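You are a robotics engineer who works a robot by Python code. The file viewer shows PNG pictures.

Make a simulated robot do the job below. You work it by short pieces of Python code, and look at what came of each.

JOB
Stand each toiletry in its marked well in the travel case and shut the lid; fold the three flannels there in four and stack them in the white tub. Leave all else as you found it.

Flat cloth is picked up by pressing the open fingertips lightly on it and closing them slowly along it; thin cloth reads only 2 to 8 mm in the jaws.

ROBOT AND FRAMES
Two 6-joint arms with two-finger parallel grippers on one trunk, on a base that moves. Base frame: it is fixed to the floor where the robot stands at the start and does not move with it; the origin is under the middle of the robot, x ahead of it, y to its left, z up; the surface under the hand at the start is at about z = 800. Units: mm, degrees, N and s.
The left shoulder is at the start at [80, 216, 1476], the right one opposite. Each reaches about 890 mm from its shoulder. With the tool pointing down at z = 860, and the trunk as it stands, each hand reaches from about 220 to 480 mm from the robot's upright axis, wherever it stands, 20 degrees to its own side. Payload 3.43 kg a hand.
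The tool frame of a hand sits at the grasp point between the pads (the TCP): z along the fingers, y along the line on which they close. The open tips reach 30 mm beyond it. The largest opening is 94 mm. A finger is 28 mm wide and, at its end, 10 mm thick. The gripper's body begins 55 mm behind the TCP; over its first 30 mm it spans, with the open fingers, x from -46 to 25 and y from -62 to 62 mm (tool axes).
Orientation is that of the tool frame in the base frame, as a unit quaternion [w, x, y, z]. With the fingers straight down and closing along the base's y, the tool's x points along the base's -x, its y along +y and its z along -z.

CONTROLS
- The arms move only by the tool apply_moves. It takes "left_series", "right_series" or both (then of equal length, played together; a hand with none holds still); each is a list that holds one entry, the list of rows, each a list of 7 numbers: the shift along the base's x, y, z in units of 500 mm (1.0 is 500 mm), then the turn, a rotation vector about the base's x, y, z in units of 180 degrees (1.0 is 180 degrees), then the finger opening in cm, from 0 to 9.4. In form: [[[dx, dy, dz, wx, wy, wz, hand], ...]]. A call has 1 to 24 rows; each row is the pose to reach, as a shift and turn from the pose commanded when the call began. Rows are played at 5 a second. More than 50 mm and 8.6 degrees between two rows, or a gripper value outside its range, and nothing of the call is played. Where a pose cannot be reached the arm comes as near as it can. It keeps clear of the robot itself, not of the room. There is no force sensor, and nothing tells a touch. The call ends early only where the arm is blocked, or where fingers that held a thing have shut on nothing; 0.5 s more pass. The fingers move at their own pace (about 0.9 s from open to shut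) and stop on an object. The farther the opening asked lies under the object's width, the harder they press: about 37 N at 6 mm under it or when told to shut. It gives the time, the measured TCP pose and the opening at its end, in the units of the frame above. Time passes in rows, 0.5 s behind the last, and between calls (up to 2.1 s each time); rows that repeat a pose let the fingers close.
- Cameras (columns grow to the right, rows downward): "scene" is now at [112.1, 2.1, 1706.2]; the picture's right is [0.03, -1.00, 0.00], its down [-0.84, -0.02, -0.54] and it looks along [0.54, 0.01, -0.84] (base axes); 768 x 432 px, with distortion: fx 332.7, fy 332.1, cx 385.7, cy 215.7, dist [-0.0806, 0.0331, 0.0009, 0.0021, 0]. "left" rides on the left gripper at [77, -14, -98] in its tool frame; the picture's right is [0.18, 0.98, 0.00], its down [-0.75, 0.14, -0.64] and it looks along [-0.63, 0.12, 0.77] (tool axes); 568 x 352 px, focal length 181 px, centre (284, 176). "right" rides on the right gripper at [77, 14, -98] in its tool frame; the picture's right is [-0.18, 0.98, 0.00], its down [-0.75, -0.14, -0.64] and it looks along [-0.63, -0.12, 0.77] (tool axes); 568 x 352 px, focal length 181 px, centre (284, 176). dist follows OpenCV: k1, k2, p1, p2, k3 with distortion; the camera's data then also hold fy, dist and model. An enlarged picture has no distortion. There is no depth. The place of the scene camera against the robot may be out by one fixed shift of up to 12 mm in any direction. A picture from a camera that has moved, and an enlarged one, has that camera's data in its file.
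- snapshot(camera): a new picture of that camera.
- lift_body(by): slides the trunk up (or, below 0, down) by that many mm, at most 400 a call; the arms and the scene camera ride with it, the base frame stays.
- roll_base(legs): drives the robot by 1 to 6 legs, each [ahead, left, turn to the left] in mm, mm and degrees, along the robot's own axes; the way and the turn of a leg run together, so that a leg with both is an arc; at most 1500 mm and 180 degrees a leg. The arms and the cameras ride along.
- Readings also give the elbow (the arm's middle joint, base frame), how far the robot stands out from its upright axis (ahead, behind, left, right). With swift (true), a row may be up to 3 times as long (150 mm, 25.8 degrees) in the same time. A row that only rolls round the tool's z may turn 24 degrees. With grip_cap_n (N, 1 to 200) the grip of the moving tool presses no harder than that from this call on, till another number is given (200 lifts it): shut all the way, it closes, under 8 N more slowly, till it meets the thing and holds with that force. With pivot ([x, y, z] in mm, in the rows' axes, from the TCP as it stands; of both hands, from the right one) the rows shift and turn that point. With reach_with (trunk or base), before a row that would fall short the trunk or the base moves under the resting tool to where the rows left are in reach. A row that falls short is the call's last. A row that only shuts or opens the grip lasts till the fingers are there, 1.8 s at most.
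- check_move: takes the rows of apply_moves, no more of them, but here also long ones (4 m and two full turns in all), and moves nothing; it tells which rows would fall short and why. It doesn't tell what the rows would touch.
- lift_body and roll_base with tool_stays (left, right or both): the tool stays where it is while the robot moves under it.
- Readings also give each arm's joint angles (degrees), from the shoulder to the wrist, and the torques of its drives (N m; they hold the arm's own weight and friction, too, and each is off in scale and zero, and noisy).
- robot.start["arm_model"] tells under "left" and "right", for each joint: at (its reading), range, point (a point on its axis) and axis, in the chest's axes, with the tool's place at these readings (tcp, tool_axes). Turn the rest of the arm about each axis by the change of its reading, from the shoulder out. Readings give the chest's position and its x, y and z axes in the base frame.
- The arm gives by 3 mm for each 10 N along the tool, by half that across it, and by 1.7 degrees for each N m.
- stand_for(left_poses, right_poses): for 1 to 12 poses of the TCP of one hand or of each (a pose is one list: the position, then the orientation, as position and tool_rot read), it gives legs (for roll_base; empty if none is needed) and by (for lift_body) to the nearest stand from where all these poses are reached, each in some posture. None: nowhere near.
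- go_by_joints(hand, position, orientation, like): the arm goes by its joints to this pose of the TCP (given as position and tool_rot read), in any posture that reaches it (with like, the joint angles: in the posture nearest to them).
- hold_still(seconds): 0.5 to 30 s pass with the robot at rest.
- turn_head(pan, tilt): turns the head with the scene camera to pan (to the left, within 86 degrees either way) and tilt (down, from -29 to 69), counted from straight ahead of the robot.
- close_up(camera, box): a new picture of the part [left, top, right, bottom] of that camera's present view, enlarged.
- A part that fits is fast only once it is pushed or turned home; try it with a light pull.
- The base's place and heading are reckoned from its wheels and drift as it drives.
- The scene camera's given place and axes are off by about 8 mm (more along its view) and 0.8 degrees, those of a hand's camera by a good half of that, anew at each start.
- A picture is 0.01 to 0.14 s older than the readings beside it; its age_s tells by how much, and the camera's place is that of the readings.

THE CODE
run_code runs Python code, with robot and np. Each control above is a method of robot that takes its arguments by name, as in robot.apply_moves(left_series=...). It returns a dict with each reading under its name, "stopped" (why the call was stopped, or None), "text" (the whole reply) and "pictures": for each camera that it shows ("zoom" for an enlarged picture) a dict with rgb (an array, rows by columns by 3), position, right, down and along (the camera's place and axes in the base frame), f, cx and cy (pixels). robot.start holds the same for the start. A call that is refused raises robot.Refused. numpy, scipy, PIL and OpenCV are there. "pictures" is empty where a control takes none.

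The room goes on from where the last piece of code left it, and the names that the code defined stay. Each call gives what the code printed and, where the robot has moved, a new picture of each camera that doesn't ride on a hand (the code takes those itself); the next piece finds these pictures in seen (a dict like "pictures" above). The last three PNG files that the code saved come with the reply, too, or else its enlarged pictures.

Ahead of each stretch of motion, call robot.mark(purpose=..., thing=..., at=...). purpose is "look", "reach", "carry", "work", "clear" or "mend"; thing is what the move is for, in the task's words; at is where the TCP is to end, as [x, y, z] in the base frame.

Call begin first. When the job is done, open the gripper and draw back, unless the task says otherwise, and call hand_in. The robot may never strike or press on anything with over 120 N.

Request:
begin()

```text
The code runs in /workdir/runs/start0.
t: 0.0
left_position: [522.0, 302.9, 1038.9]
left_tool_rot: [0.0, 0.0, 1.0, 0.0]
left_width: 94.1
left_joint angles: [11.2, 18.0, 0.0, 97.1, 0.0, -115.1, -11.2]
left_joint torques: [-0.28, 14.89, -0.4, 7.09, 0.01, 0.0, 0.01]
left_elbow: [224.0, 244.0, 1143.0]
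right_position: [522.9, -194.0, 924.2]
right_tool_rot: [0.0, 0.001, 1.0, 0.0]
right_width: 94.1
right_joint angles: [-2.8, 14.0, 0.0, 81.9, 0.0, -95.9, 2.9]
right_joint torques: [-0.3, 13.41, 0.53, 6.68, 0.02, 0.0, 0.01]
right_elbow: [203.0, -210.0, 1134.0]
trunk travel left (down, up): [-808.0, 32.0]
robot x, y, heading: [-3.1, -2.1, -0.1]
stands out: [570.0, 330.0, 360.0, 300.0]
chest position: [0.3, 0.0, 1476.3]
chest axes: [[1.0, 0.0, -0.0002], [0.0, 1.0, 0.0], [0.0002, 0.0, 1.0]]
head pan, tilt: [1.5, 57.3]
at 0 s; pictures: scene
```

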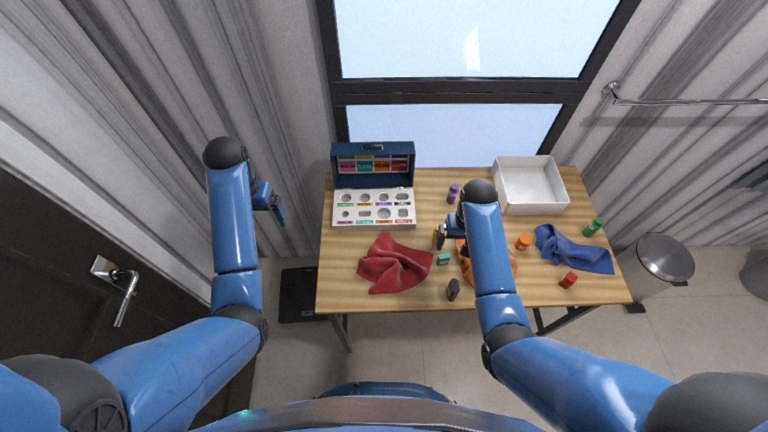

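```python
from PIL import Image
import json
def save(p,name,scale=1):
    im=Image.fromarray(p['rgb'])
    if scale!=1: im=im.resize((int(im.width*scale),int(im.height*scale)),Image.LANCZOS)
    im.save(name)
print({k:v for k,v in robot.start.items() if k not in('pictures','text')})
r=robot.close_up(camera='scene',box=[320,130,430,240]); print(r['text']); save(r['pictures']['zoom'],'a.png'); Z1=r['pictures']['zoom']
print({k:v for k,v in Z1.items() if k!='rgb'},Z1['rgb'].shape)
r=robot.close_up(camera='scene',box=[310,130,640,320]); save(r['pictures']['zoom'],'b.png'); Z2=r['pictures']['zoom']
r=robot.snapshot(camera='right'); save(r['pictures']['right'],'c.png',2)
print({k:v for k,v in r['pictures']['right'].items() if k!='rgb'})
```

```text
{'stopped': None, 't': 0.0, 'left_position': [522.0, 302.9, 1038.9], 'left_tool_rot': [0.0, 0.0, 1.0, 0.0], 'left_width': 94.1, 'left_joint angles': [11.2, 18.0, 0.0, 97.1, 0.0, -115.1, -11.2], 'left_joint torques': [-0.28, 14.89, -0.4, 7.09, 0.01, 0.0, 0.01], 'left_elbow': [224.0, 244.0, 1143.0], 'right_position': [522.9, -194.0, 924.2], 'right_tool_rot': [0.0, 0.001, 1.0, 0.0], 'right_width': 94.1, 'right_joint angles': [-2.8, 14.0, 0.0, 81.9, 0.0, -95.9, 2.9], 'right_joint torques': [-0.3, 13.41, 0.53, 6.68, 0.02, 0.0, 0.01], 'right_elbow': [203.0, -210.0, 1134.0], 'trunk travel left (down, up)': [-808.0, 32.0], 'robot x, y, heading': [-3.1, -2.1, -0.1], 'stands out': [570.0, 330.0, 360.0, 300.0], 'chest position': [0.3, 0.0, 1476.3], 'chest axes': [[1.0, 0.0, -0.0002], [0.0, 1.0, 0.0], [0.0002, 0.0, 1.0]], 'head pan, tilt': [1.5, 57.3], 'arm_model': {'left': {'at': [11.16, 17.96, 0.0, 97.13, 0.0, -115.09, -11.18], 'range': [[-107.0, 107.0], [-66.0, 124.0], [0.0, 0.0], [2.0, 147.0], [-164.0, 164.0], [-115.0, 115.0], [-172.0, 172.0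]], 'point': [[79.6, 215.6, 102.1], [79.7, 215.6, 0.2], [112.6, 222.1, -103.2], [223.9, 244.1, -333.1], [329.6, 264.9, -323.5], [521.4, 302.8, -231.9], [521.4, 302.8, -301.9]], 'axis': [[-0.0002, 0.0, 1.0], [0.1936, -0.9811, 0.0], [0.0, 0.0, 0.0], [0.1936, -0.9811, 0.0], [-0.8884, -0.1753, -0.4243], [0.1937, -0.9811, 0.0], [-0.0003, -0.0001, 1.0]], 'slides': [False, False, False, False, False, False, False], 'tcp': [521.5, 302.8, -436.9], 'tool_axes': [[-1.0, 0.0003, -0.0003], [0.0003, 1.0, 0.0001], [0.0003, 0.0001, -1.0]]}, 'right': {'at': [-2.8, 13.99, 0.0, 81.9, 0.01, -95.9, 2.87], 'range': [[-107.0, 107.0], [-66.0, 124.0], [0.0, 0.0], [2.0, 147.0], [-164.0, 164.0], [-115.0, 115.0], [-172.0, 172.0]], 'point': [[79.6, -215.7, 102.1], [79.7, -215.7, 0.2], [105.9, -214.4, -105.3], [203.1, -209.6, -342.5], [307.9, -204.5, -368.9], [522.4, -194.0, -346.7], [522.4, -194.0, -416.7]], 'axis': [[0.0002, 0.0, -1.0], [0.0488, -0.9988, 0.0], [0.0, 0.0, 0.0], [0.0488, -0.9988, 0.0], [0.9935, 0.0485, 0.1028], [0.0488, -0.9988, -0.0001], [0.0, 0.0001, -1.0]], 'slides': [False, False, False, False, False, False, False], 'tcp': [522.4, -194.0, -551.7], 'tool_axes': [[-1.0, 0.0013, 0.0], [0.0013, 1.0, 0.0001], [0.0, 0.0001, -1.0]]}}}
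3.92 times; it has an f, cx and cy of its own
{'position': array([ 112.1,    2.1, 1706.2]), 'right': array([ 0.0256, -0.9997,  0.    ]), 'down': array([-0.8414, -0.0216, -0.5399]), 'along': array([ 0.5398,  0.0138, -0.8417]), 'f': 1302.7, 'cx': 426.7, 'cy': 339.5, 'age_s': 0.047} (435, 768, 3)
{'position': array([ 446.6, -179.6, 1022.4]), 'right': array([0.1846, 0.9828, 0.0014]), 'down': array([ 0.7536, -0.1425,  0.6416]), 'along': array([ 0.6308, -0.1174, -0.767 ]), 'f': 181.4, 'cx': 284.0, 'cy': 176.0, 'age_s': 0.047}
at 0 s; pictures: a.png, b.png, c.png
```

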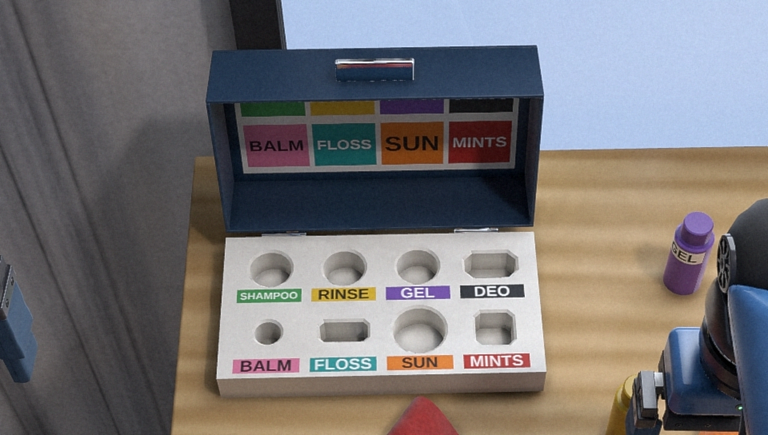

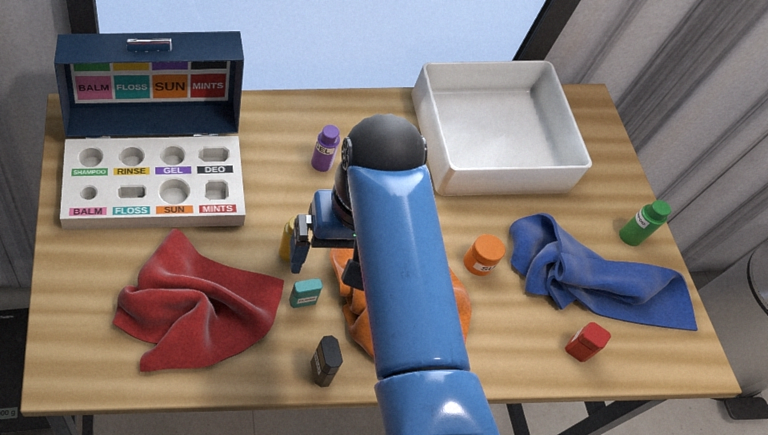

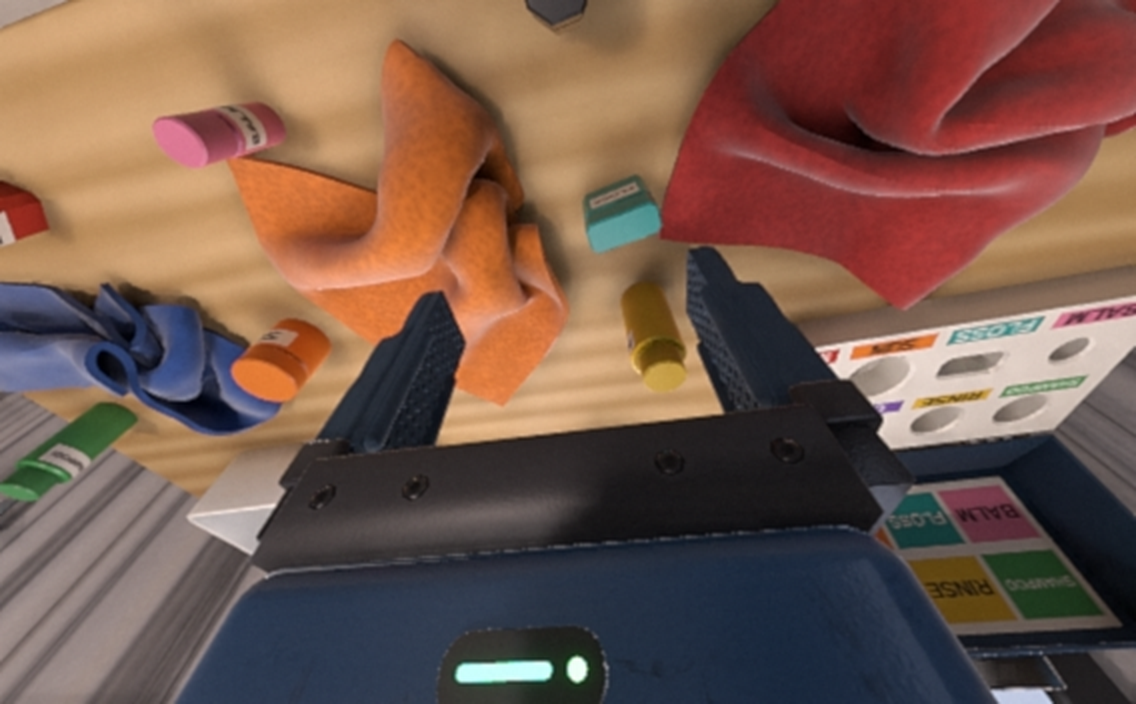

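```python
import cv2
def ray(p,u,v):
    if 'dist' in p and p['dist'] is not None:
        K=np.array([[p['f'],0,p['cx']],[0,p.get('fy',p['f']),p['cy']],[0,0,1]])
        x,y=cv2.undistortPoints(np.array([[[u,v]]],float),K,np.array(p['dist'],float))[0,0]
    else:
        x=(u-p['cx'])/p['f']; y=(v-p['cy'])/p['f']
    d=np.array(p['along'])+x*np.array(p['right'])+y*np.array(p['down'])
    return np.array(p['position'],float),d/np.linalg.norm(d)
def onz(p,u,v,z):
    o,d=ray(p,u,v); return o+d*(z-o[2])/d[2]
def proj(p,X):
    X=np.atleast_2d(np.array(X,float))-np.array(p['position'])
    M=np.linalg.inv(np.array([p['right'],p['down'],p['along']]).T)
    c=X@M.T
    x=c[:,0]/c[:,2]; y=c[:,1]/c[:,2]
    if 'dist' in p and p['dist'] is not None:
        k1,k2,p1,p2,k3=p['dist']; r2=x*x+y*y; s=1+k1*r2+k2*r2**2+k3*r2**3
        x,y=x*s+2*p1*x*y+p2*(r2+2*x*x), y*s+p1*(r2+2*y*y)+2*p2*x*y
    return np.c_[x*p['f']+p['cx'],y*p.get('fy',p['f'])+p['cy']]
def tri(*obs):
    A=np.zeros((3,3));b=np.zeros(3);R=[]
    for p,u,v in obs:
        o,d=ray(p,u,v);M=np.eye(3)-np.outer(d,d);A+=M;b+=M@o;R.append((o,M))
    X=np.linalg.solve(A,b)
    return X,[round(float(np.linalg.norm(M@(X-o))),1) for o,M in R]
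def zoom(cam,box,name=None,scale=1):
    p=robot.close_up(camera=cam,box=[int(b) for b in box])['pictures']['zoom']
    if name: save(p,name,scale)
    return p
S0=robot.start['pictures']['scene']; print({k:v for k,v in S0.items() if k!='rgb'})
R0=r['pictures']['right']
Za=zoom('scene',[325,165,425,235],'a.png',1.5)
Zb=zoom('scene',[415,175,515,310],'b.png',1.5)
Zc=zoom('scene',[500,190,640,310],'c.png',1.5)
L0=robot.snapshot(camera='left')['pictures']['left']
print(Za['rgb'].shape,Zb['rgb'].shape,Zc['rgb'].shape)
```

```text
{'position': array([ 112.1,    2.1, 1706.2]), 'right': array([ 0.0256, -0.9997,  0.    ]), 'down': array([-0.8414, -0.0216, -0.5399]), 'along': array([ 0.5398,  0.0138, -0.8417]), 'f': 332.7, 'cx': 385.7, 'cy': 215.7, 'fy': 332.1, 'dist': array([-0.0806,  0.0331,  0.0009,  0.0021,  0.    ]), 'model': 'radial', 'age_s': 0.047}
(435, 768, 3) (435, 768, 3) (435, 768, 3)
at 0 s; pictures: a.png, b.png, c.png
```

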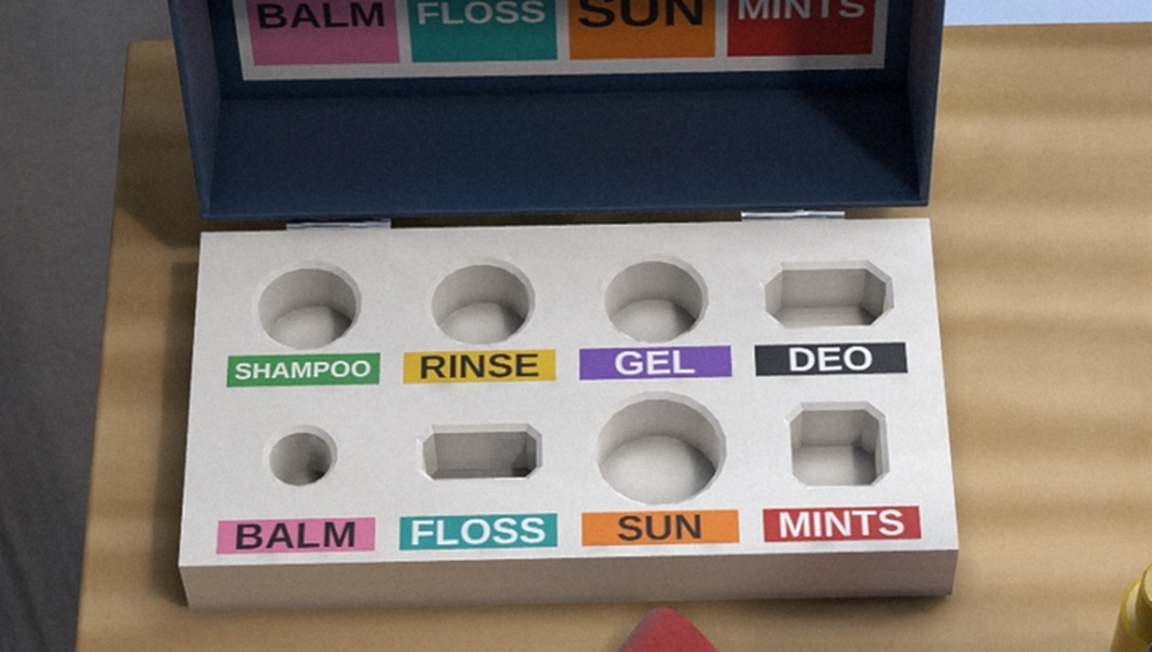

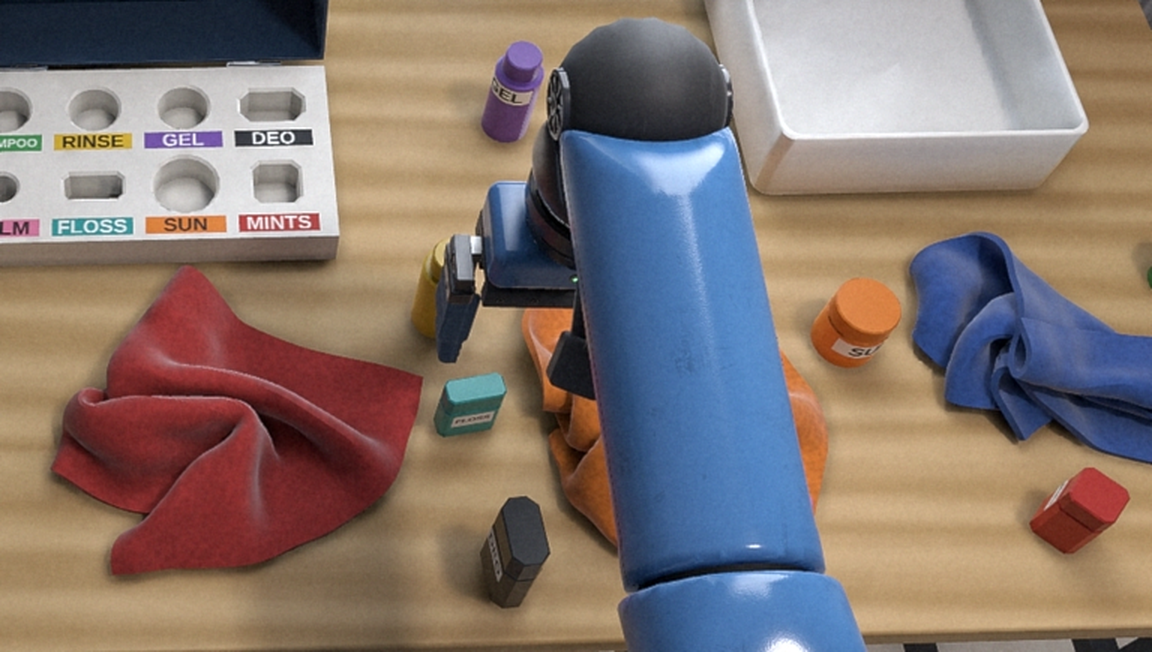

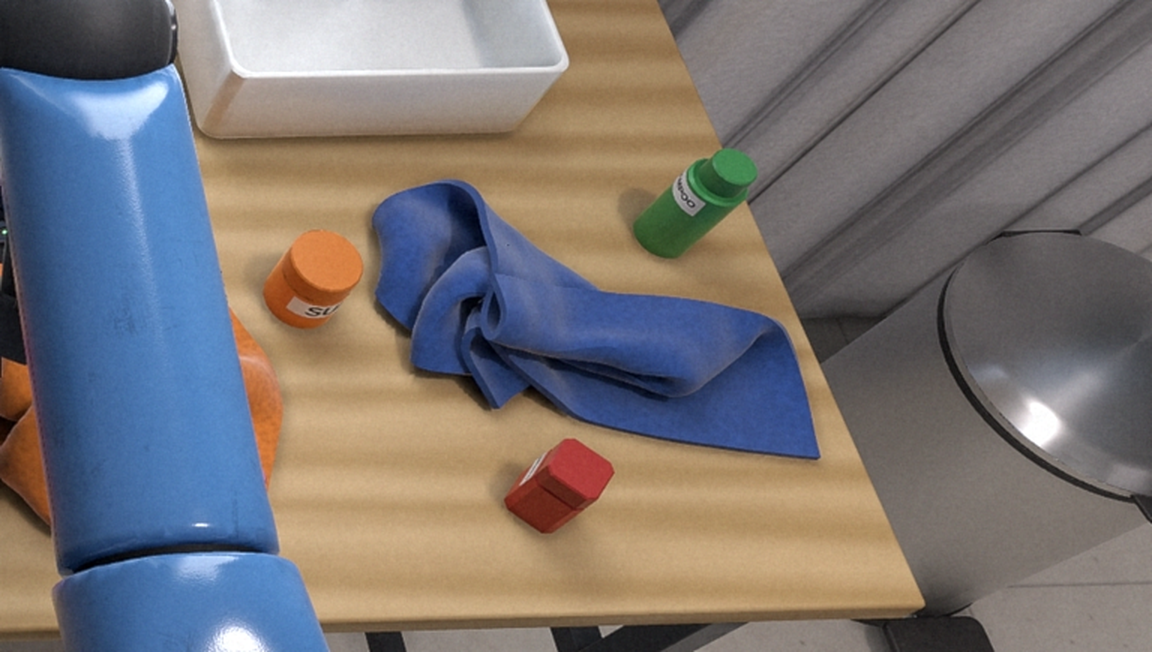

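```python
save(L0,'a.png',2)
Ra=zoom('right',[70,0,350,215],'b.png',1.5)
Rb=zoom('right',[380,110,568,352],'c.png',1.5)
print(Ra['rgb'].shape,Rb['rgb'].shape)
for n,uv in dict(tfl=(315,312),tfr=(633,302),tbl=(331,168),tbr=(573,165)).items(): print(n,onz(S0,*uv,800).round())
for n,uv in dict(cfl=(179,566),cfr=(958,549),cbl=(202,233),cbr=(930,220)).items(): print(n,onz(Za,uv[0]/1.5,uv[1]/1.5,835).round())
print(onz(Za,190/1.5,609/1.5,800),onz(Za,952/1.5,595/1.5,800))
print('redcorner',tri((Zb,422/1.5,377/1.5),(R0,661/2,239/2)))
print('redcorner2',tri((Zb,186/1.5,265/1.5),(R0,902/2,309/2)))
print('suntop',tri((Zb,866/1.5,306/1.5),(R0,264/2,378/2)))
print('flosstop',tri((Zb,476/1.5,388/1.5),(R0,625/2,228/2)))
print('shampootop',tri((Zc,735/1.5,167/1.5),(R0,17/2,489/2)))
```

```text
(352, 568, 3) (352, 568, 3)
tfl [373. 204. 800.]
tfr [ 418. -697.  800.]
tbl [892. 218. 800.]
tbr [ 933. -665.  800.]
cfl [630. 179. 835.]
cfr [643. -78. 835.]
cbl [767. 187. 835.]
cbr [780. -71. 835.]
[634.17996259 180.79200522 800.        ] [646.32747952 -78.22802059 800.        ]
redcorner (array([ 563.6974826 , -133.92168807,  781.42931351]), [6.0, 6.0])
redcorner2 (array([627.95297452,  21.3471751 , 812.89834503]), [3.4, 3.4])
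suntop (array([ 574.54134007, -393.12138398,  862.74706008]), [9.0, 9.0])
flosstop (array([ 532.89105546, -160.70448972,  828.61374839]), [7.0, 7.0])
shampootop (array([ 624.99931048, -620.84177934,  886.22079402]), [10.3, 10.3])
at 0 s; pictures: a.png, b.png, c.png
```

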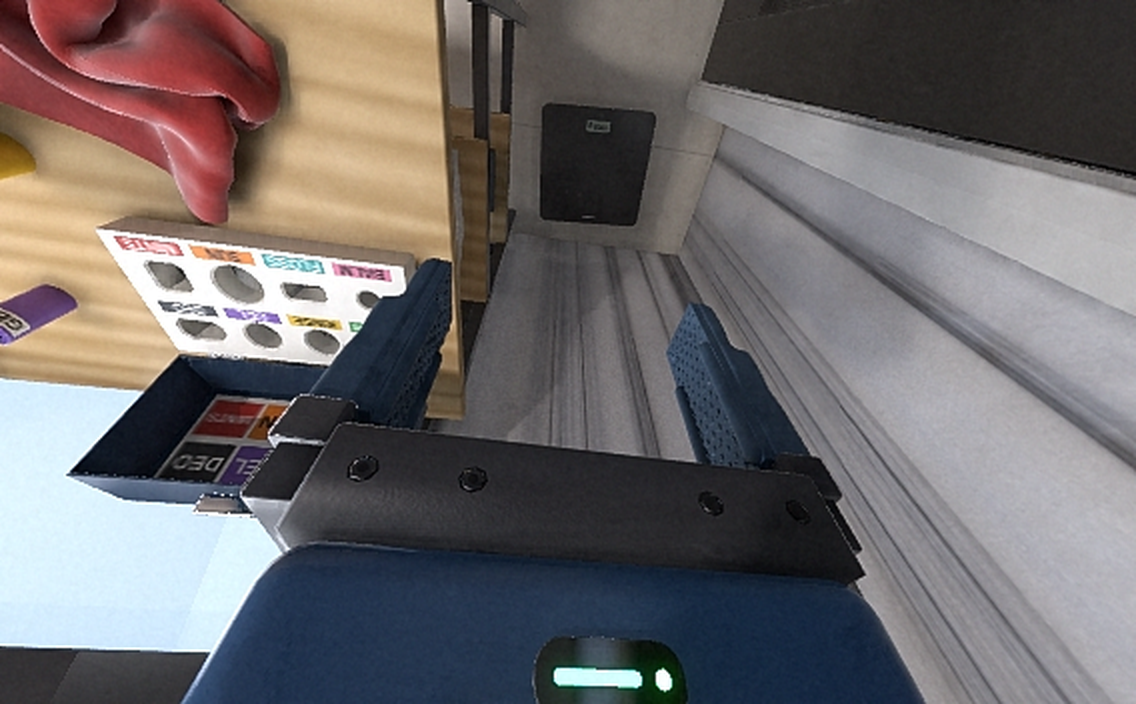

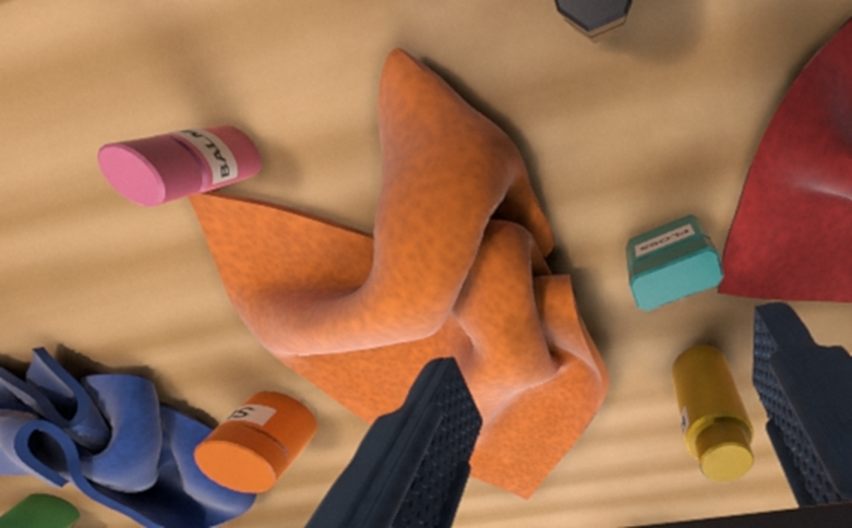

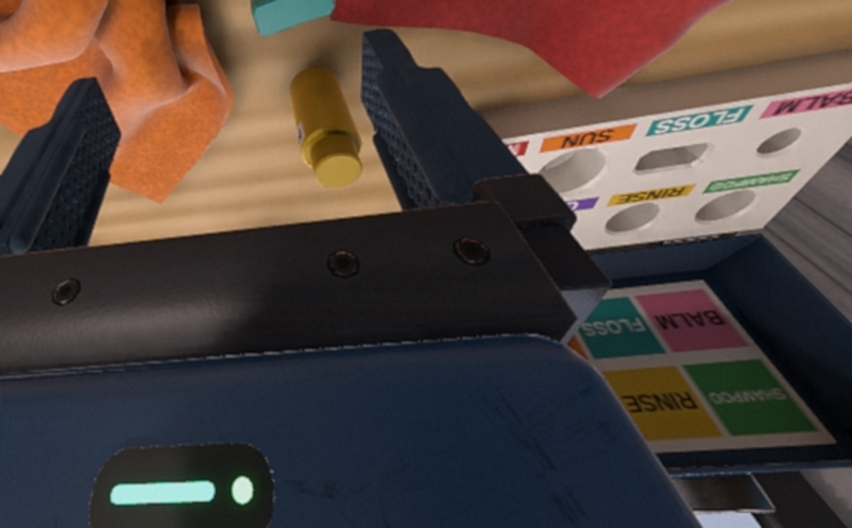

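```python
Zd=zoom('scene',[240,260,660,432],'a.png',1.5)
Ze=zoom('scene',[190,130,310,240],'b.png',1.5)
Zf=zoom('scene',[410,170,510,260],'c.png',1.5)
for uv in [(350,352),(540,333),(385,383),(320,398),(455,398),(278,322),(318,320),(630,312)]:
    print(uv,onz(S0,*uv,0).round(),onz(S0,*uv,300).round())
q=[0,0,1,0]
print(robot.stand_for(right_poses=[[745,140,900]+q,[630,-640,860]+q,[420,-190,850]+q,[760,-220,860]+q]))
print(robot.stand_for(right_poses=[[745,140,900]+q,[630,-640,860]+q]))
```

```text
(350, 352) [412. 184.  -0.] [359. 152. 300.]
(540, 333) [ 521. -767.    0.] [ 449. -632.  300.]
(385, 383) [277.  10.   0.] [248.   9. 300.]
(320, 398) [204. 307.   0.] [188. 254. 300.]
(455, 398) [ 221. -312.    0.] [ 202. -257.  300.]
(278, 322) [544. 566.   0.] [468. 467. 300.]
(318, 320) [562. 361.   0.] [483. 298. 300.]
(630, 312) [  634. -1277.     0.] [  542. -1052.   300.]
{'stopped': None, 'text': 'legs: [[150.0, -75.0, 0.0], [0.0, 0.0, 30.0]]\nby: -100.0', 'legs': [[150.0, -75.0, 0.0], [0.0, 0.0, 30.0]], 'by': -100.0, 'pictures': {}}
{'stopped': None, 'text': 'legs: [[150.0, -75.0, 0.0], [0.0, 0.0, 30.0]]\nby: -200.0', 'legs': [[150.0, -75.0, 0.0], [0.0, 0.0, 30.0]], 'by': -200.0, 'pictures': {}}
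at 0 s; pictures: scene, a.png, b.png, c.png
```

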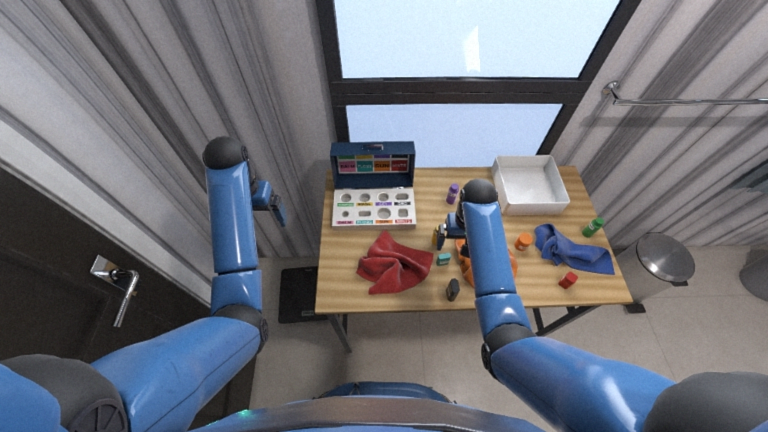

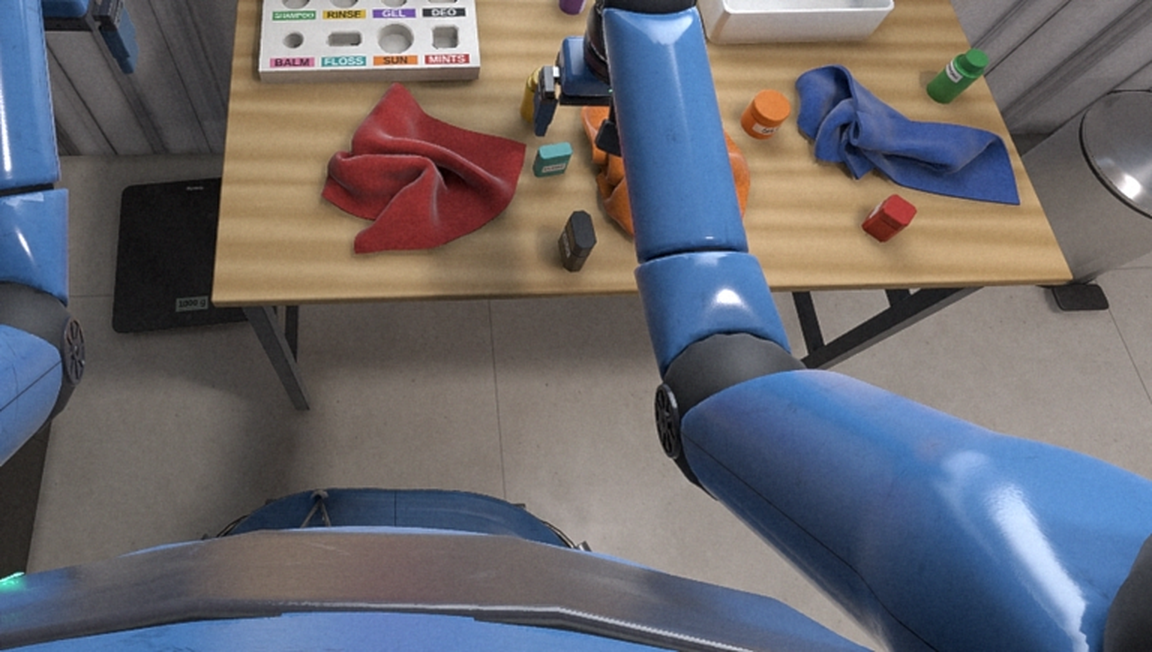

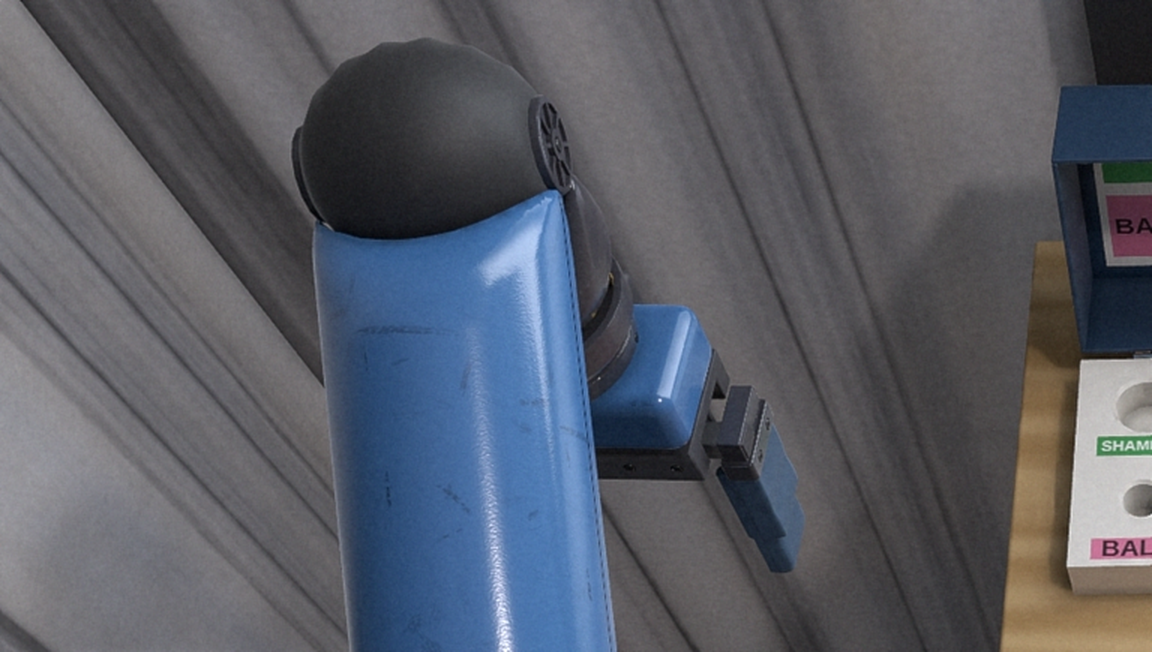

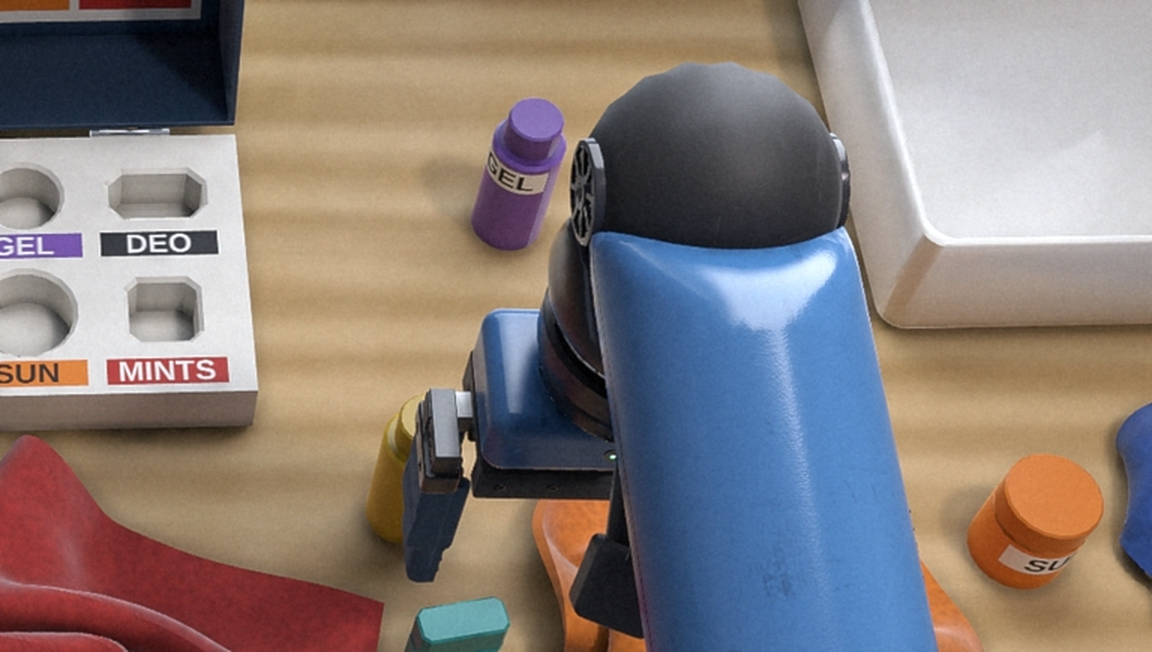

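```python
print(proj(Ze,[[522-8,302.9-47,1008.9],[522-8,302.9-57,1008.9],[522+8,302.9-57,1008.9]])*1.5)
print(proj(Zf,[[522.9-8,-194+47,894.2],[522.9-8,-194+57,894.2],[522.9+8,-194+57,894.2]])*1.5)
from PIL import ImageDraw
def crop(p,box,s,name=None,pts=None,grid=0):
    im=Image.fromarray(p['rgb']).crop(box).resize((int((box[2]-box[0])*s),int((box[3]-box[1])*s)),Image.BICUBIC)
    d=ImageDraw.Draw(im)
    if pts is not None:
        for u,v in pts:
            x=(u+.5-box[0])*s;y=(v+.5-box[1])*s
            d.line([x-4,y,x+4,y],fill=(255,0,0));d.line([x,y-4,x,y+4],fill=(255,0,0))
    if name: im.save(name)
    return im
Rt=zoom('right',[190,110,380,190],'a.png',2)
Lt=zoom('left',[190,110,380,190],'b.png',2)
for P,c in((Rt,[522.9,-194,894.2]),(Lt,[522,302.9,1008.9])):
    print((proj(P,[np.array(c)+[dx,dy,0] for dy in(-47,47) for dx in(-7,7)])*2).round())
Lc=zoom('left',[20,95,235,265],'c.png',2)
```

```text
[[799.45210071 587.46424248]
 [822.99330952 587.98711721]
 [829.7964467  555.65753075]]
[[461.63844911 604.15927362]
 [435.08019718 603.54632954]
 [432.3908097  565.61905805]]
[[215. 353.]
 [252. 434.]
 [912. 235.]
 [910. 329.]]
[[214. 239.]
 [216. 333.]
 [908. 355.]
 [871. 435.]]
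at 0 s; pictures: a.png, b.png, c.png
```

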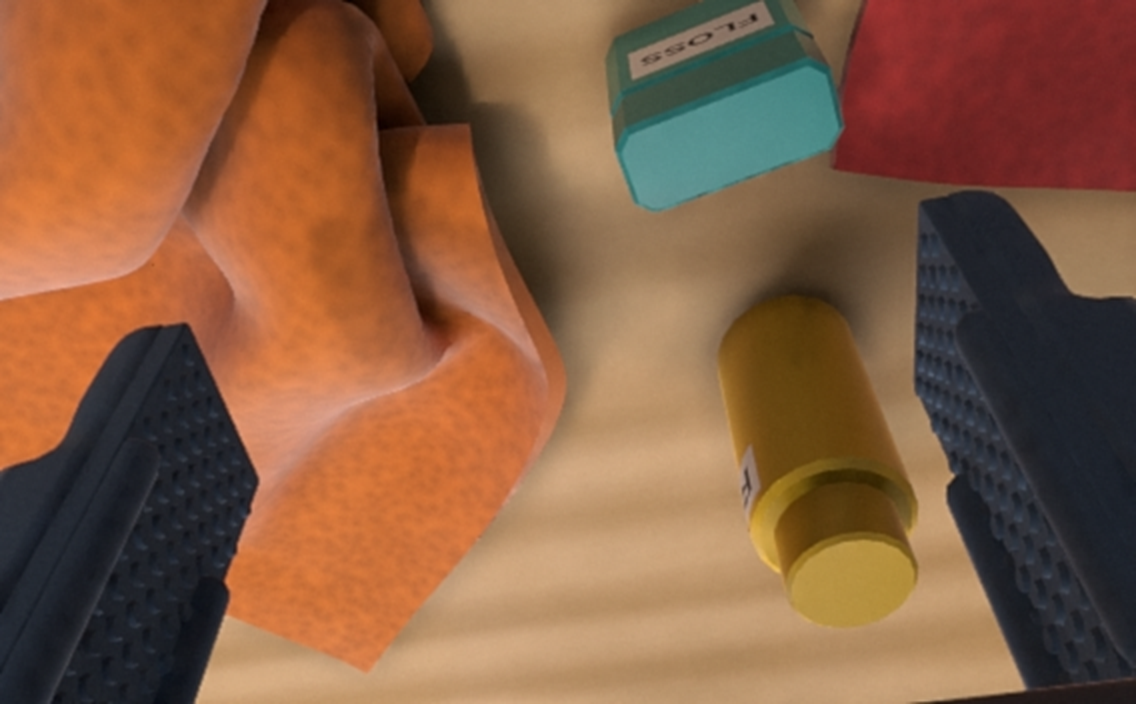

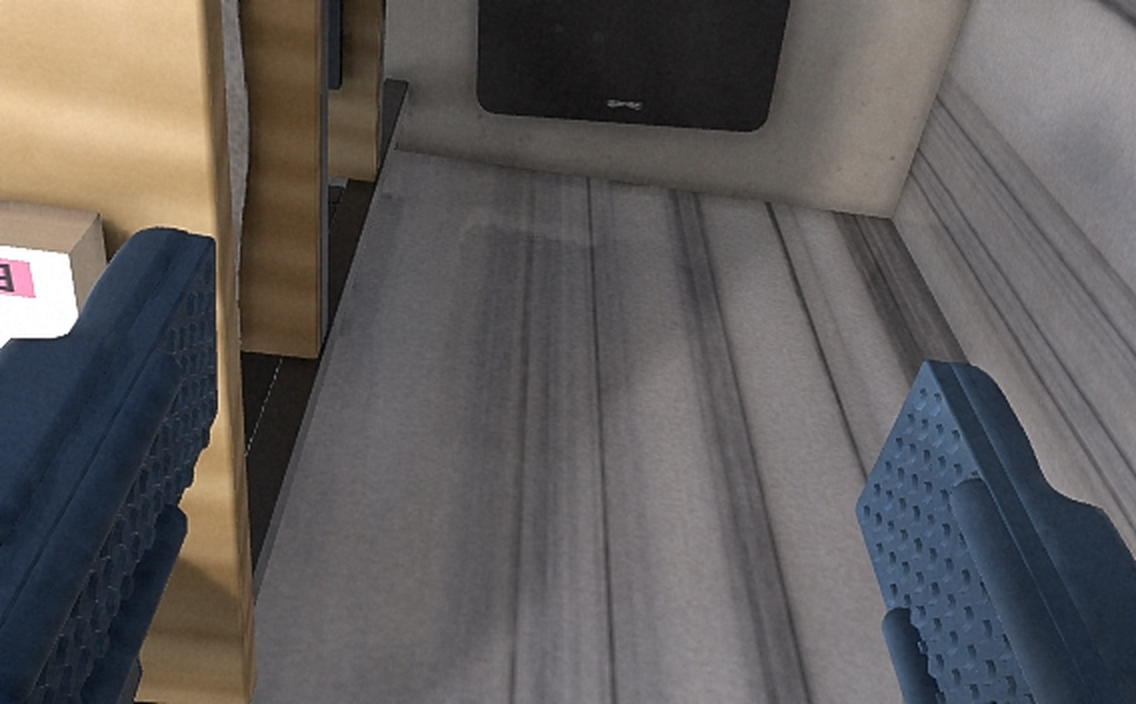

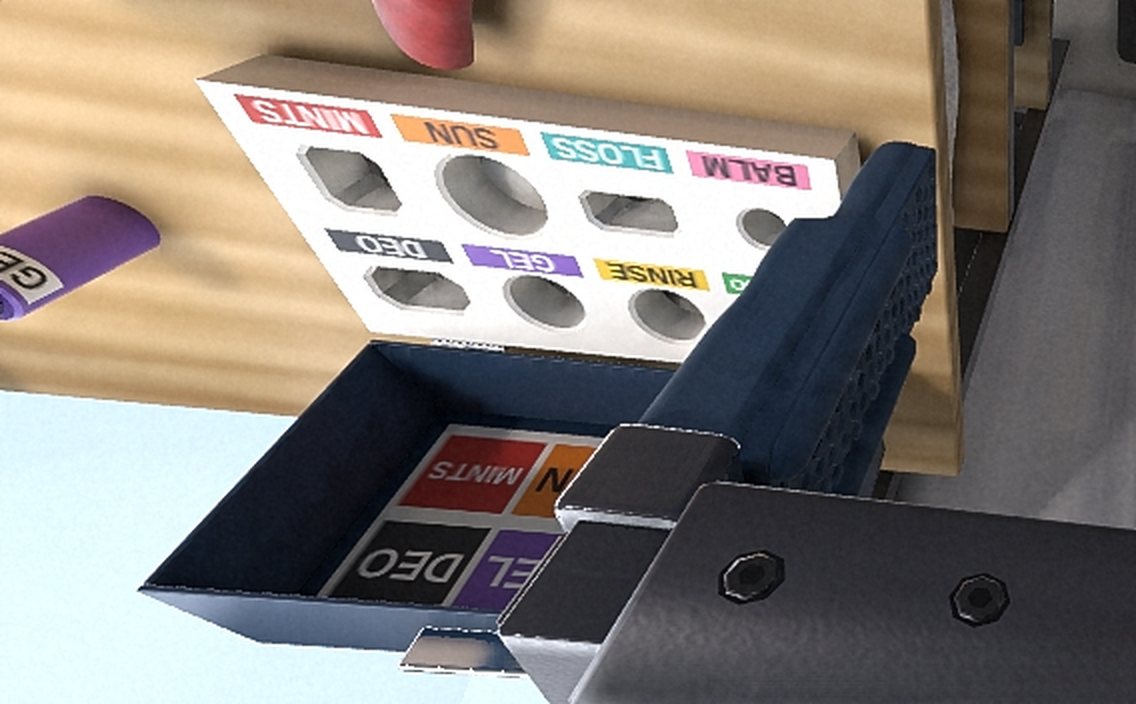

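```python
from scipy.spatial.transform import Rotation as Ro
from scipy.optimize import least_squares
def qR(q): return Ro.from_quat([q[1],q[2],q[3],q[0]])
def Rq(R):
    x,y,z,w=R.as_quat(); return [w,x,y,z]
ST=dict(robot.start); STAND=[0]
def tag(p,cam,st=None):
    st=st or ST
    p['cam']=cam; p['stand']=STAND[0]; p['base']=np.array(st['robot x, y, heading'],float)
    p['hands']={h:(np.array(st[h+'_position'],float),qR(st[h+'_tool_rot']).as_matrix(),st[h+'_width']) for h in('left','right')}
    return p
for p in (S0,Z1,Z2,Za,Zb,Zc,Zd,Ze,Zf): tag(p,'scene')
for p in (R0,Ra,Rb,Rt): tag(p,'right')
for p in (L0,Lt,Lc): tag(p,'left')
CAL={'scene':np.zeros(6),'left':np.zeros(6),'right':np.zeros(6)}
DR={0:np.zeros(3)}   # drift of each stand: world = Rz(a)(X-base)+base+(dx,dy)
def Rz(a):
    a=np.radians(a);c,s=np.cos(a),np.sin(a);return np.array([[c,-s,0],[s,c,0],[0,0,1.]])
def cor(p,cal=None,dr=None):
    """camera with corrected pose in the frame of its own stand (dr None) or in the world"""
    c=(cal or CAL)[p['cam']]
    M=np.array([p['right'],p['down'],p['along']],float).T
    U,_,Vt=np.linalg.svd(M);M=U@Vt
    pos=np.array(p['position'],float)+M@c[:3]; M=M@Ro.from_rotvec(np.radians(c[3:])).as_matrix()
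    if dr is not None:
        b=np.r_[p['base'][:2],0];R=Rz(dr[2]);pos=R@(pos-b)+b+np.r_[dr[:2],0];M=R@M
    q=dict(p);q.update(position=pos,right=M[:,0],down=M[:,1],along=M[:,2]);return q
def W(p): return cor(p,None,DR[p['stand']])
OBS=[]   # (picture,name,u,v,sigma px)
TIP=[]   # (picture,hand,sx,sy,outer,u,v,sigma)
PTS={}   # name -> 3D ; names that begin with c_ lie on the case top, t_ on the table
PAR={'zc':835.,'zt':800.,'tw':13.5,'tz':30.,'ty':0.}
def add(p,name,U,V,s=1,sig=1.0):
    OBS.append((p,name,U/s,V/s,sig))
    if name not in PTS: PTS[name]=onz(W(p),U/s,V/s,PAR['zc'] if name.startswith('c_') else 800 if name.startswith('t_') else 850)
for n,uv in dict(c_fl=(179,566),c_fr=(958,549),c_bl=(202,233),c_br=(930,220),t_cfl=(190,609),t_cfr=(952,595)).items(): add(Za,n,*uv,1.5)
for n,uv in dict(c_fr=(196,79),c_fl=(837,158),c_br=(371,332),t_cfr=(263,56),t_cfl=(855,133)).items(): add(Lc,n,*uv,2)
LAB=dict(shampoo=(304,370),rinse=(479,366),gel=(655,362),deo=(831,359),balm=(296,536),floss=(478,532),sun=(660,527),mints=(842,523))
for n,uv in LAB.items(): add(Za,'c_L'+n,*uv,1.5,.5)
for P,h,l in((Rt,'right',[(1,-1,187,324),(-1,-1,258,482),(1,1,919,202),(-1,1,916,388)]),(Lt,'left',[(1,-1,215,237),(-1,-1,217,413),(1,1,927,360),(-1,1,857,513)])):
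    for sx,sy,U,V in l: TIP.append((P,h,sx,sy,0,U/2,V/2,1.5))
add(Zf,'redc',384,603,1.5,1.5);add(Rt,'redc',834,169,2,1.5)
add(Zf,'flosstop',463,624,1.5,1.5);add(Rt,'flosstop',730,133,2,1.5)
add(Zf,'suntop',1056,497,1.5,1.5);add(Ra,'suntop',236,464,1.5,1.5)
add(Zc,'bluec',494,408,1.5,2);add(Ra,'bluec',38,348,1.5,2)
def warp(p,c,ang,hw,hh,res,z=None):
    xs=np.arange(-hw,hw+1e-6,res);ys=np.arange(-hh,hh+1e-6,res)
    A,B=np.meshgrid(xs,ys)   # picture right = -y, picture down = -x
    X=np.c_[-B.ravel(),-A.ravel(),np.zeros(A.size)]@Rz(ang).T+c
    uv=proj(p,X)-.5
    return cv2.remap(p['rgb'],uv[:,0].reshape(A.shape).astype('f4'),uv[:,1].reshape(A.shape).astype('f4'),cv2.INTER_LINEAR)
def match(p,search=12,thr=.75,verbose=True,addit=True):
    out={};P=W(p);res=.25
    for n in LAB:
        X=PTS['c_L'+n];X0=onz(W(Za),LAB[n][0]/1.5,LAB[n][1]/1.5,X[2])
        uv=proj(P,X)[0]
        if not(0<uv[0]<p['rgb'].shape[1] and 0<uv[1]<p['rgb'].shape[0]) or (X-P['position'])@P['along']<20: continue
        T=warp(W(Za),X0,CANG,28,8,res);I=warp(P,X,CANG,28+search,8+search,res)
        m=cv2.matchTemplate(cv2.GaussianBlur(I,(0,0),2),cv2.GaussianBlur(T,(0,0),2),cv2.TM_CCOEFF_NORMED)
        _,mx,_,(i,j)=cv2.minMaxLoc(m)
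        d=Rz(CANG)@np.array([-(j*res-search),-(i*res-search),0])
        out[n]=(round(mx,2),d[:2].round(1).tolist())
        if mx>thr and addit:
            u,v=proj(P,X+d)[0];OBS.append((p,'c_L'+n,u,v,.8))
    if verbose: print(out)
    return out
CANG=2.9
match(Lc,20,addit=False);match(Rb,25,addit=False)
```

```text
{'shampoo': (0.22, [-9.0, -10.7]), 'rinse': (0.96, [-9.5, -10.0]), 'gel': (0.94, [-10.1, -8.8]), 'deo': (0.95, [-10.4, -7.8]), 'balm': (0.97, [-7.5, -9.9]), 'floss': (0.92, [-8.3, -8.9]), 'sun': (0.97, [-8.6, -7.7]), 'mints': (0.92, [-9.2, -6.7])}
{'shampoo': (0.84, [-11.4, -17.6]), 'rinse': (0.9, [-12.2, -16.9]), 'gel': (0.31, [-14.7, 23.3]), 'deo': (0.23, [-23.5, -26.2]), 'balm': (0.35, [-10.6, -17.6]), 'floss': (0.88, [-11.4, -16.6]), 'sun': (0.94, [-12.0, -15.6]), 'mints': (0.15, [2.7, -18.6])}
at 0 s; pictures: none, as the robot has not moved
```

```python
match(Lc,20,verbose=False);match(Rb,25,verbose=False)
TIP.append((Ze,'left',0.7,-1,.6,781/1.5,572/1.5,3))
TIP.append((Zf,'right',0.7,1,.6,421/1.5,581/1.5,3))
def BA(verbose=True):
    names=sorted({o[1] for o in OBS});stands=sorted(k for k in DR if k!=0);pk=list(PAR)
    x0=np.r_[CAL['scene'],CAL['left'],CAL['right'],[PAR[k] for k in pk],np.ravel([DR[k] for k in stands]),np.concatenate([PTS[n][:2] if n[:2] in('c_','t_') else PTS[n] for n in names])]
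    pics={}
    for o in OBS: pics.setdefault(id(o[0]),[]).append(o)
    def un(x):
        cal={'scene':x[:6],'left':x[6:12],'right':x[12:18]};i=18
        par=dict(zip(pk,x[i:i+len(pk)]));i+=len(pk);dr={0:np.zeros(3)}
        for k in stands: dr[k]=x[i:i+3];i+=3
        P={}
        for n in names:
            if n[:2]=='c_':P[n]=np.r_[x[i:i+2],par['zc']];i+=2
            elif n[:2]=='t_':P[n]=np.r_[x[i:i+2],par['zt']];i+=2
            else:P[n]=x[i:i+3];i+=3
        return cal,par,dr,P
    def res(x,lab=None):
        cal,par,dr,P=un(x);r=[]
        for l in pics.values():
            p=l[0][0];c=cor(p,cal,dr[p['stand']]);uv=proj(c,[P[o[1]] for o in l])
            for o,w in zip(l,uv):
                dist=np.linalg.norm(P[o[1]]-c['position'])
                sg=np.hypot(o[4],0.35*p['f']/dist)
                e=(w-o[2:4])/sg;r+=list(e)
                if lab is not None and np.abs(e).max()>2.5: lab.append((p['cam'],o[1],((w-o[2:4])*dist/p['f']).round(1)))
        for p,h,sx,sy,out,u,v,sg in TIP:
            pos,R,w=p['hands'][h];X=pos+R@np.array([sx*par['tw'],sy*(w/2+par['ty']+10*out),par['tz']])
            e=(proj(cor(p,cal),X)[0]-[u,v])/sg;r+=list(e)
            if lab is not None and np.abs(e).max()>2.5: lab.append((p['cam'],'tip',e.round(1)))
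        r+=list(cal['scene']/[8,8,10,.6,.6,.6])+list(cal['left']/[3,3,4,.35,.35,.35])+list(cal['right']/[3,3,4,.35,.35,.35])
        r+=[(par['zt']-800)/5,(par['tw']-13.5)/1,(par['tz']-30)/.7,par['ty']/.7]
        for k in stands: r+=list(dr[k]/[10,10,1])
        for a,b in(('c_fl','t_cfl'),('c_fr','t_cfr')): r+=list((P[a]-P[b])[:2]/.5)
        return np.array(r)
    s=least_squares(res,x0,loss='soft_l1',f_scale=2,x_scale='jac')
    cal,par,dr,P=un(s.x);CAL.update(cal);PAR.update(par);DR.update(dr);PTS.update(P)
    if verbose:
        lab=[];r=res(s.x,lab);print('rms',np.sqrt((r**2).mean()).round(2),lab)
        print({k:v.round(2).tolist() for k,v in CAL.items()},{k:round(float(v),1) for k,v in PAR.items()},{k:v.round(2).tolist() for k,v in DR.items()})
BA()
for n in PTS: print(n,PTS[n].round(1))
```

```text
rms 0.43 []
{'scene': [4.28, 1.28, 4.27, -0.66, 0.45, 0.25], 'left': [0.11, -5.11, -0.17, 0.23, -0.07, -0.18], 'right': [0.26, -2.07, 2.85, 0.06, 0.07, -0.35]} {'zc': 828.4, 'zt': 799.0, 'tw': 13.5, 'tz': 29.7, 'ty': -0.1} {0: [0.0, 0.0, 0.0]}
c_fl [620.4 166.4 828.4]
c_fr [632.  -89.6 828.4]
c_bl [755.8 172.  828.4]
c_br [767.2 -83.8 828.4]
t_cfl [620.6 166.3 799. ]
t_cfr [632.  -89.7 799. ]
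c_Lshampoo [698.7 131.5 828.4]
c_Lrinse [701.5  71.8 828.4]
c_Lgel [704.4  11.7 828.4]
c_Ldeo [706.9 -48.5 828.4]
c_Lbalm [632.7 128.7 828.4]
c_Lfloss [635.4  68.7 828.4]
c_Lsun [638.6   8.7 828.4]
c_Lmints [641.4 -51.6 828.4]
redc [ 543.6 -141.3  806.2]
flosstop [ 515.  -165.1  849.2]
suntop [ 580.3 -414.1  840.6]
bluec [ 509.1 -503.9  805.5]
at 0 s; pictures: none, as the robot has not moved
```

```python
def caseframe():
    global CANG,CC
    d=(PTS['c_fl']-PTS['c_fr'])+(PTS['c_bl']-PTS['c_br']);CANG=np.degrees(np.arctan2(-d[0],d[1]))
    CC=(PTS['c_fl']+PTS['c_fr']+PTS['c_bl']+PTS['c_br'])/4
    return CANG,CC
print(caseframe())
def gridimg(p,c,ang,hw,hh,res,step=10,name=None,lab=True,absolute=False):
    im=Image.fromarray(warp(p,np.array(c,float),ang,hw,hh,res));d=ImageDraw.Draw(im,'RGBA')
    ox,oy=(c[0],c[1]) if absolute else (0,0)
    for y in np.arange(np.ceil((oy-hw)/step)*step,oy+hw+1e-6,step):
        u=(oy-y+hw)/res;d.line([u,0,u,im.height],fill=(0,255,255,70));d.text((u+2,0),'%d'%y,fill=(255,0,0,255))
    for x in np.arange(np.ceil((ox-hh)/step)*step,ox+hh+1e-6,step):
        v=(ox-x+hh)/res;d.line([0,v,im.width,v],fill=(0,255,255,70));d.text((0,v+1),'%d'%x,fill=(255,0,0,255))
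    if name: im.save(name)
    return im
gridimg(W(Za),CC,CANG,135,75,.2,10,'a.png')
gridimg(W(Z2),[640,-250,799],0,480,310,.7,50,'b.png',absolute=True)
```

```text
(np.float64(2.569882504615331), array([693.83566127,  41.23924098, 828.40013799]))
at 0 s; pictures: a.png, b.png
```

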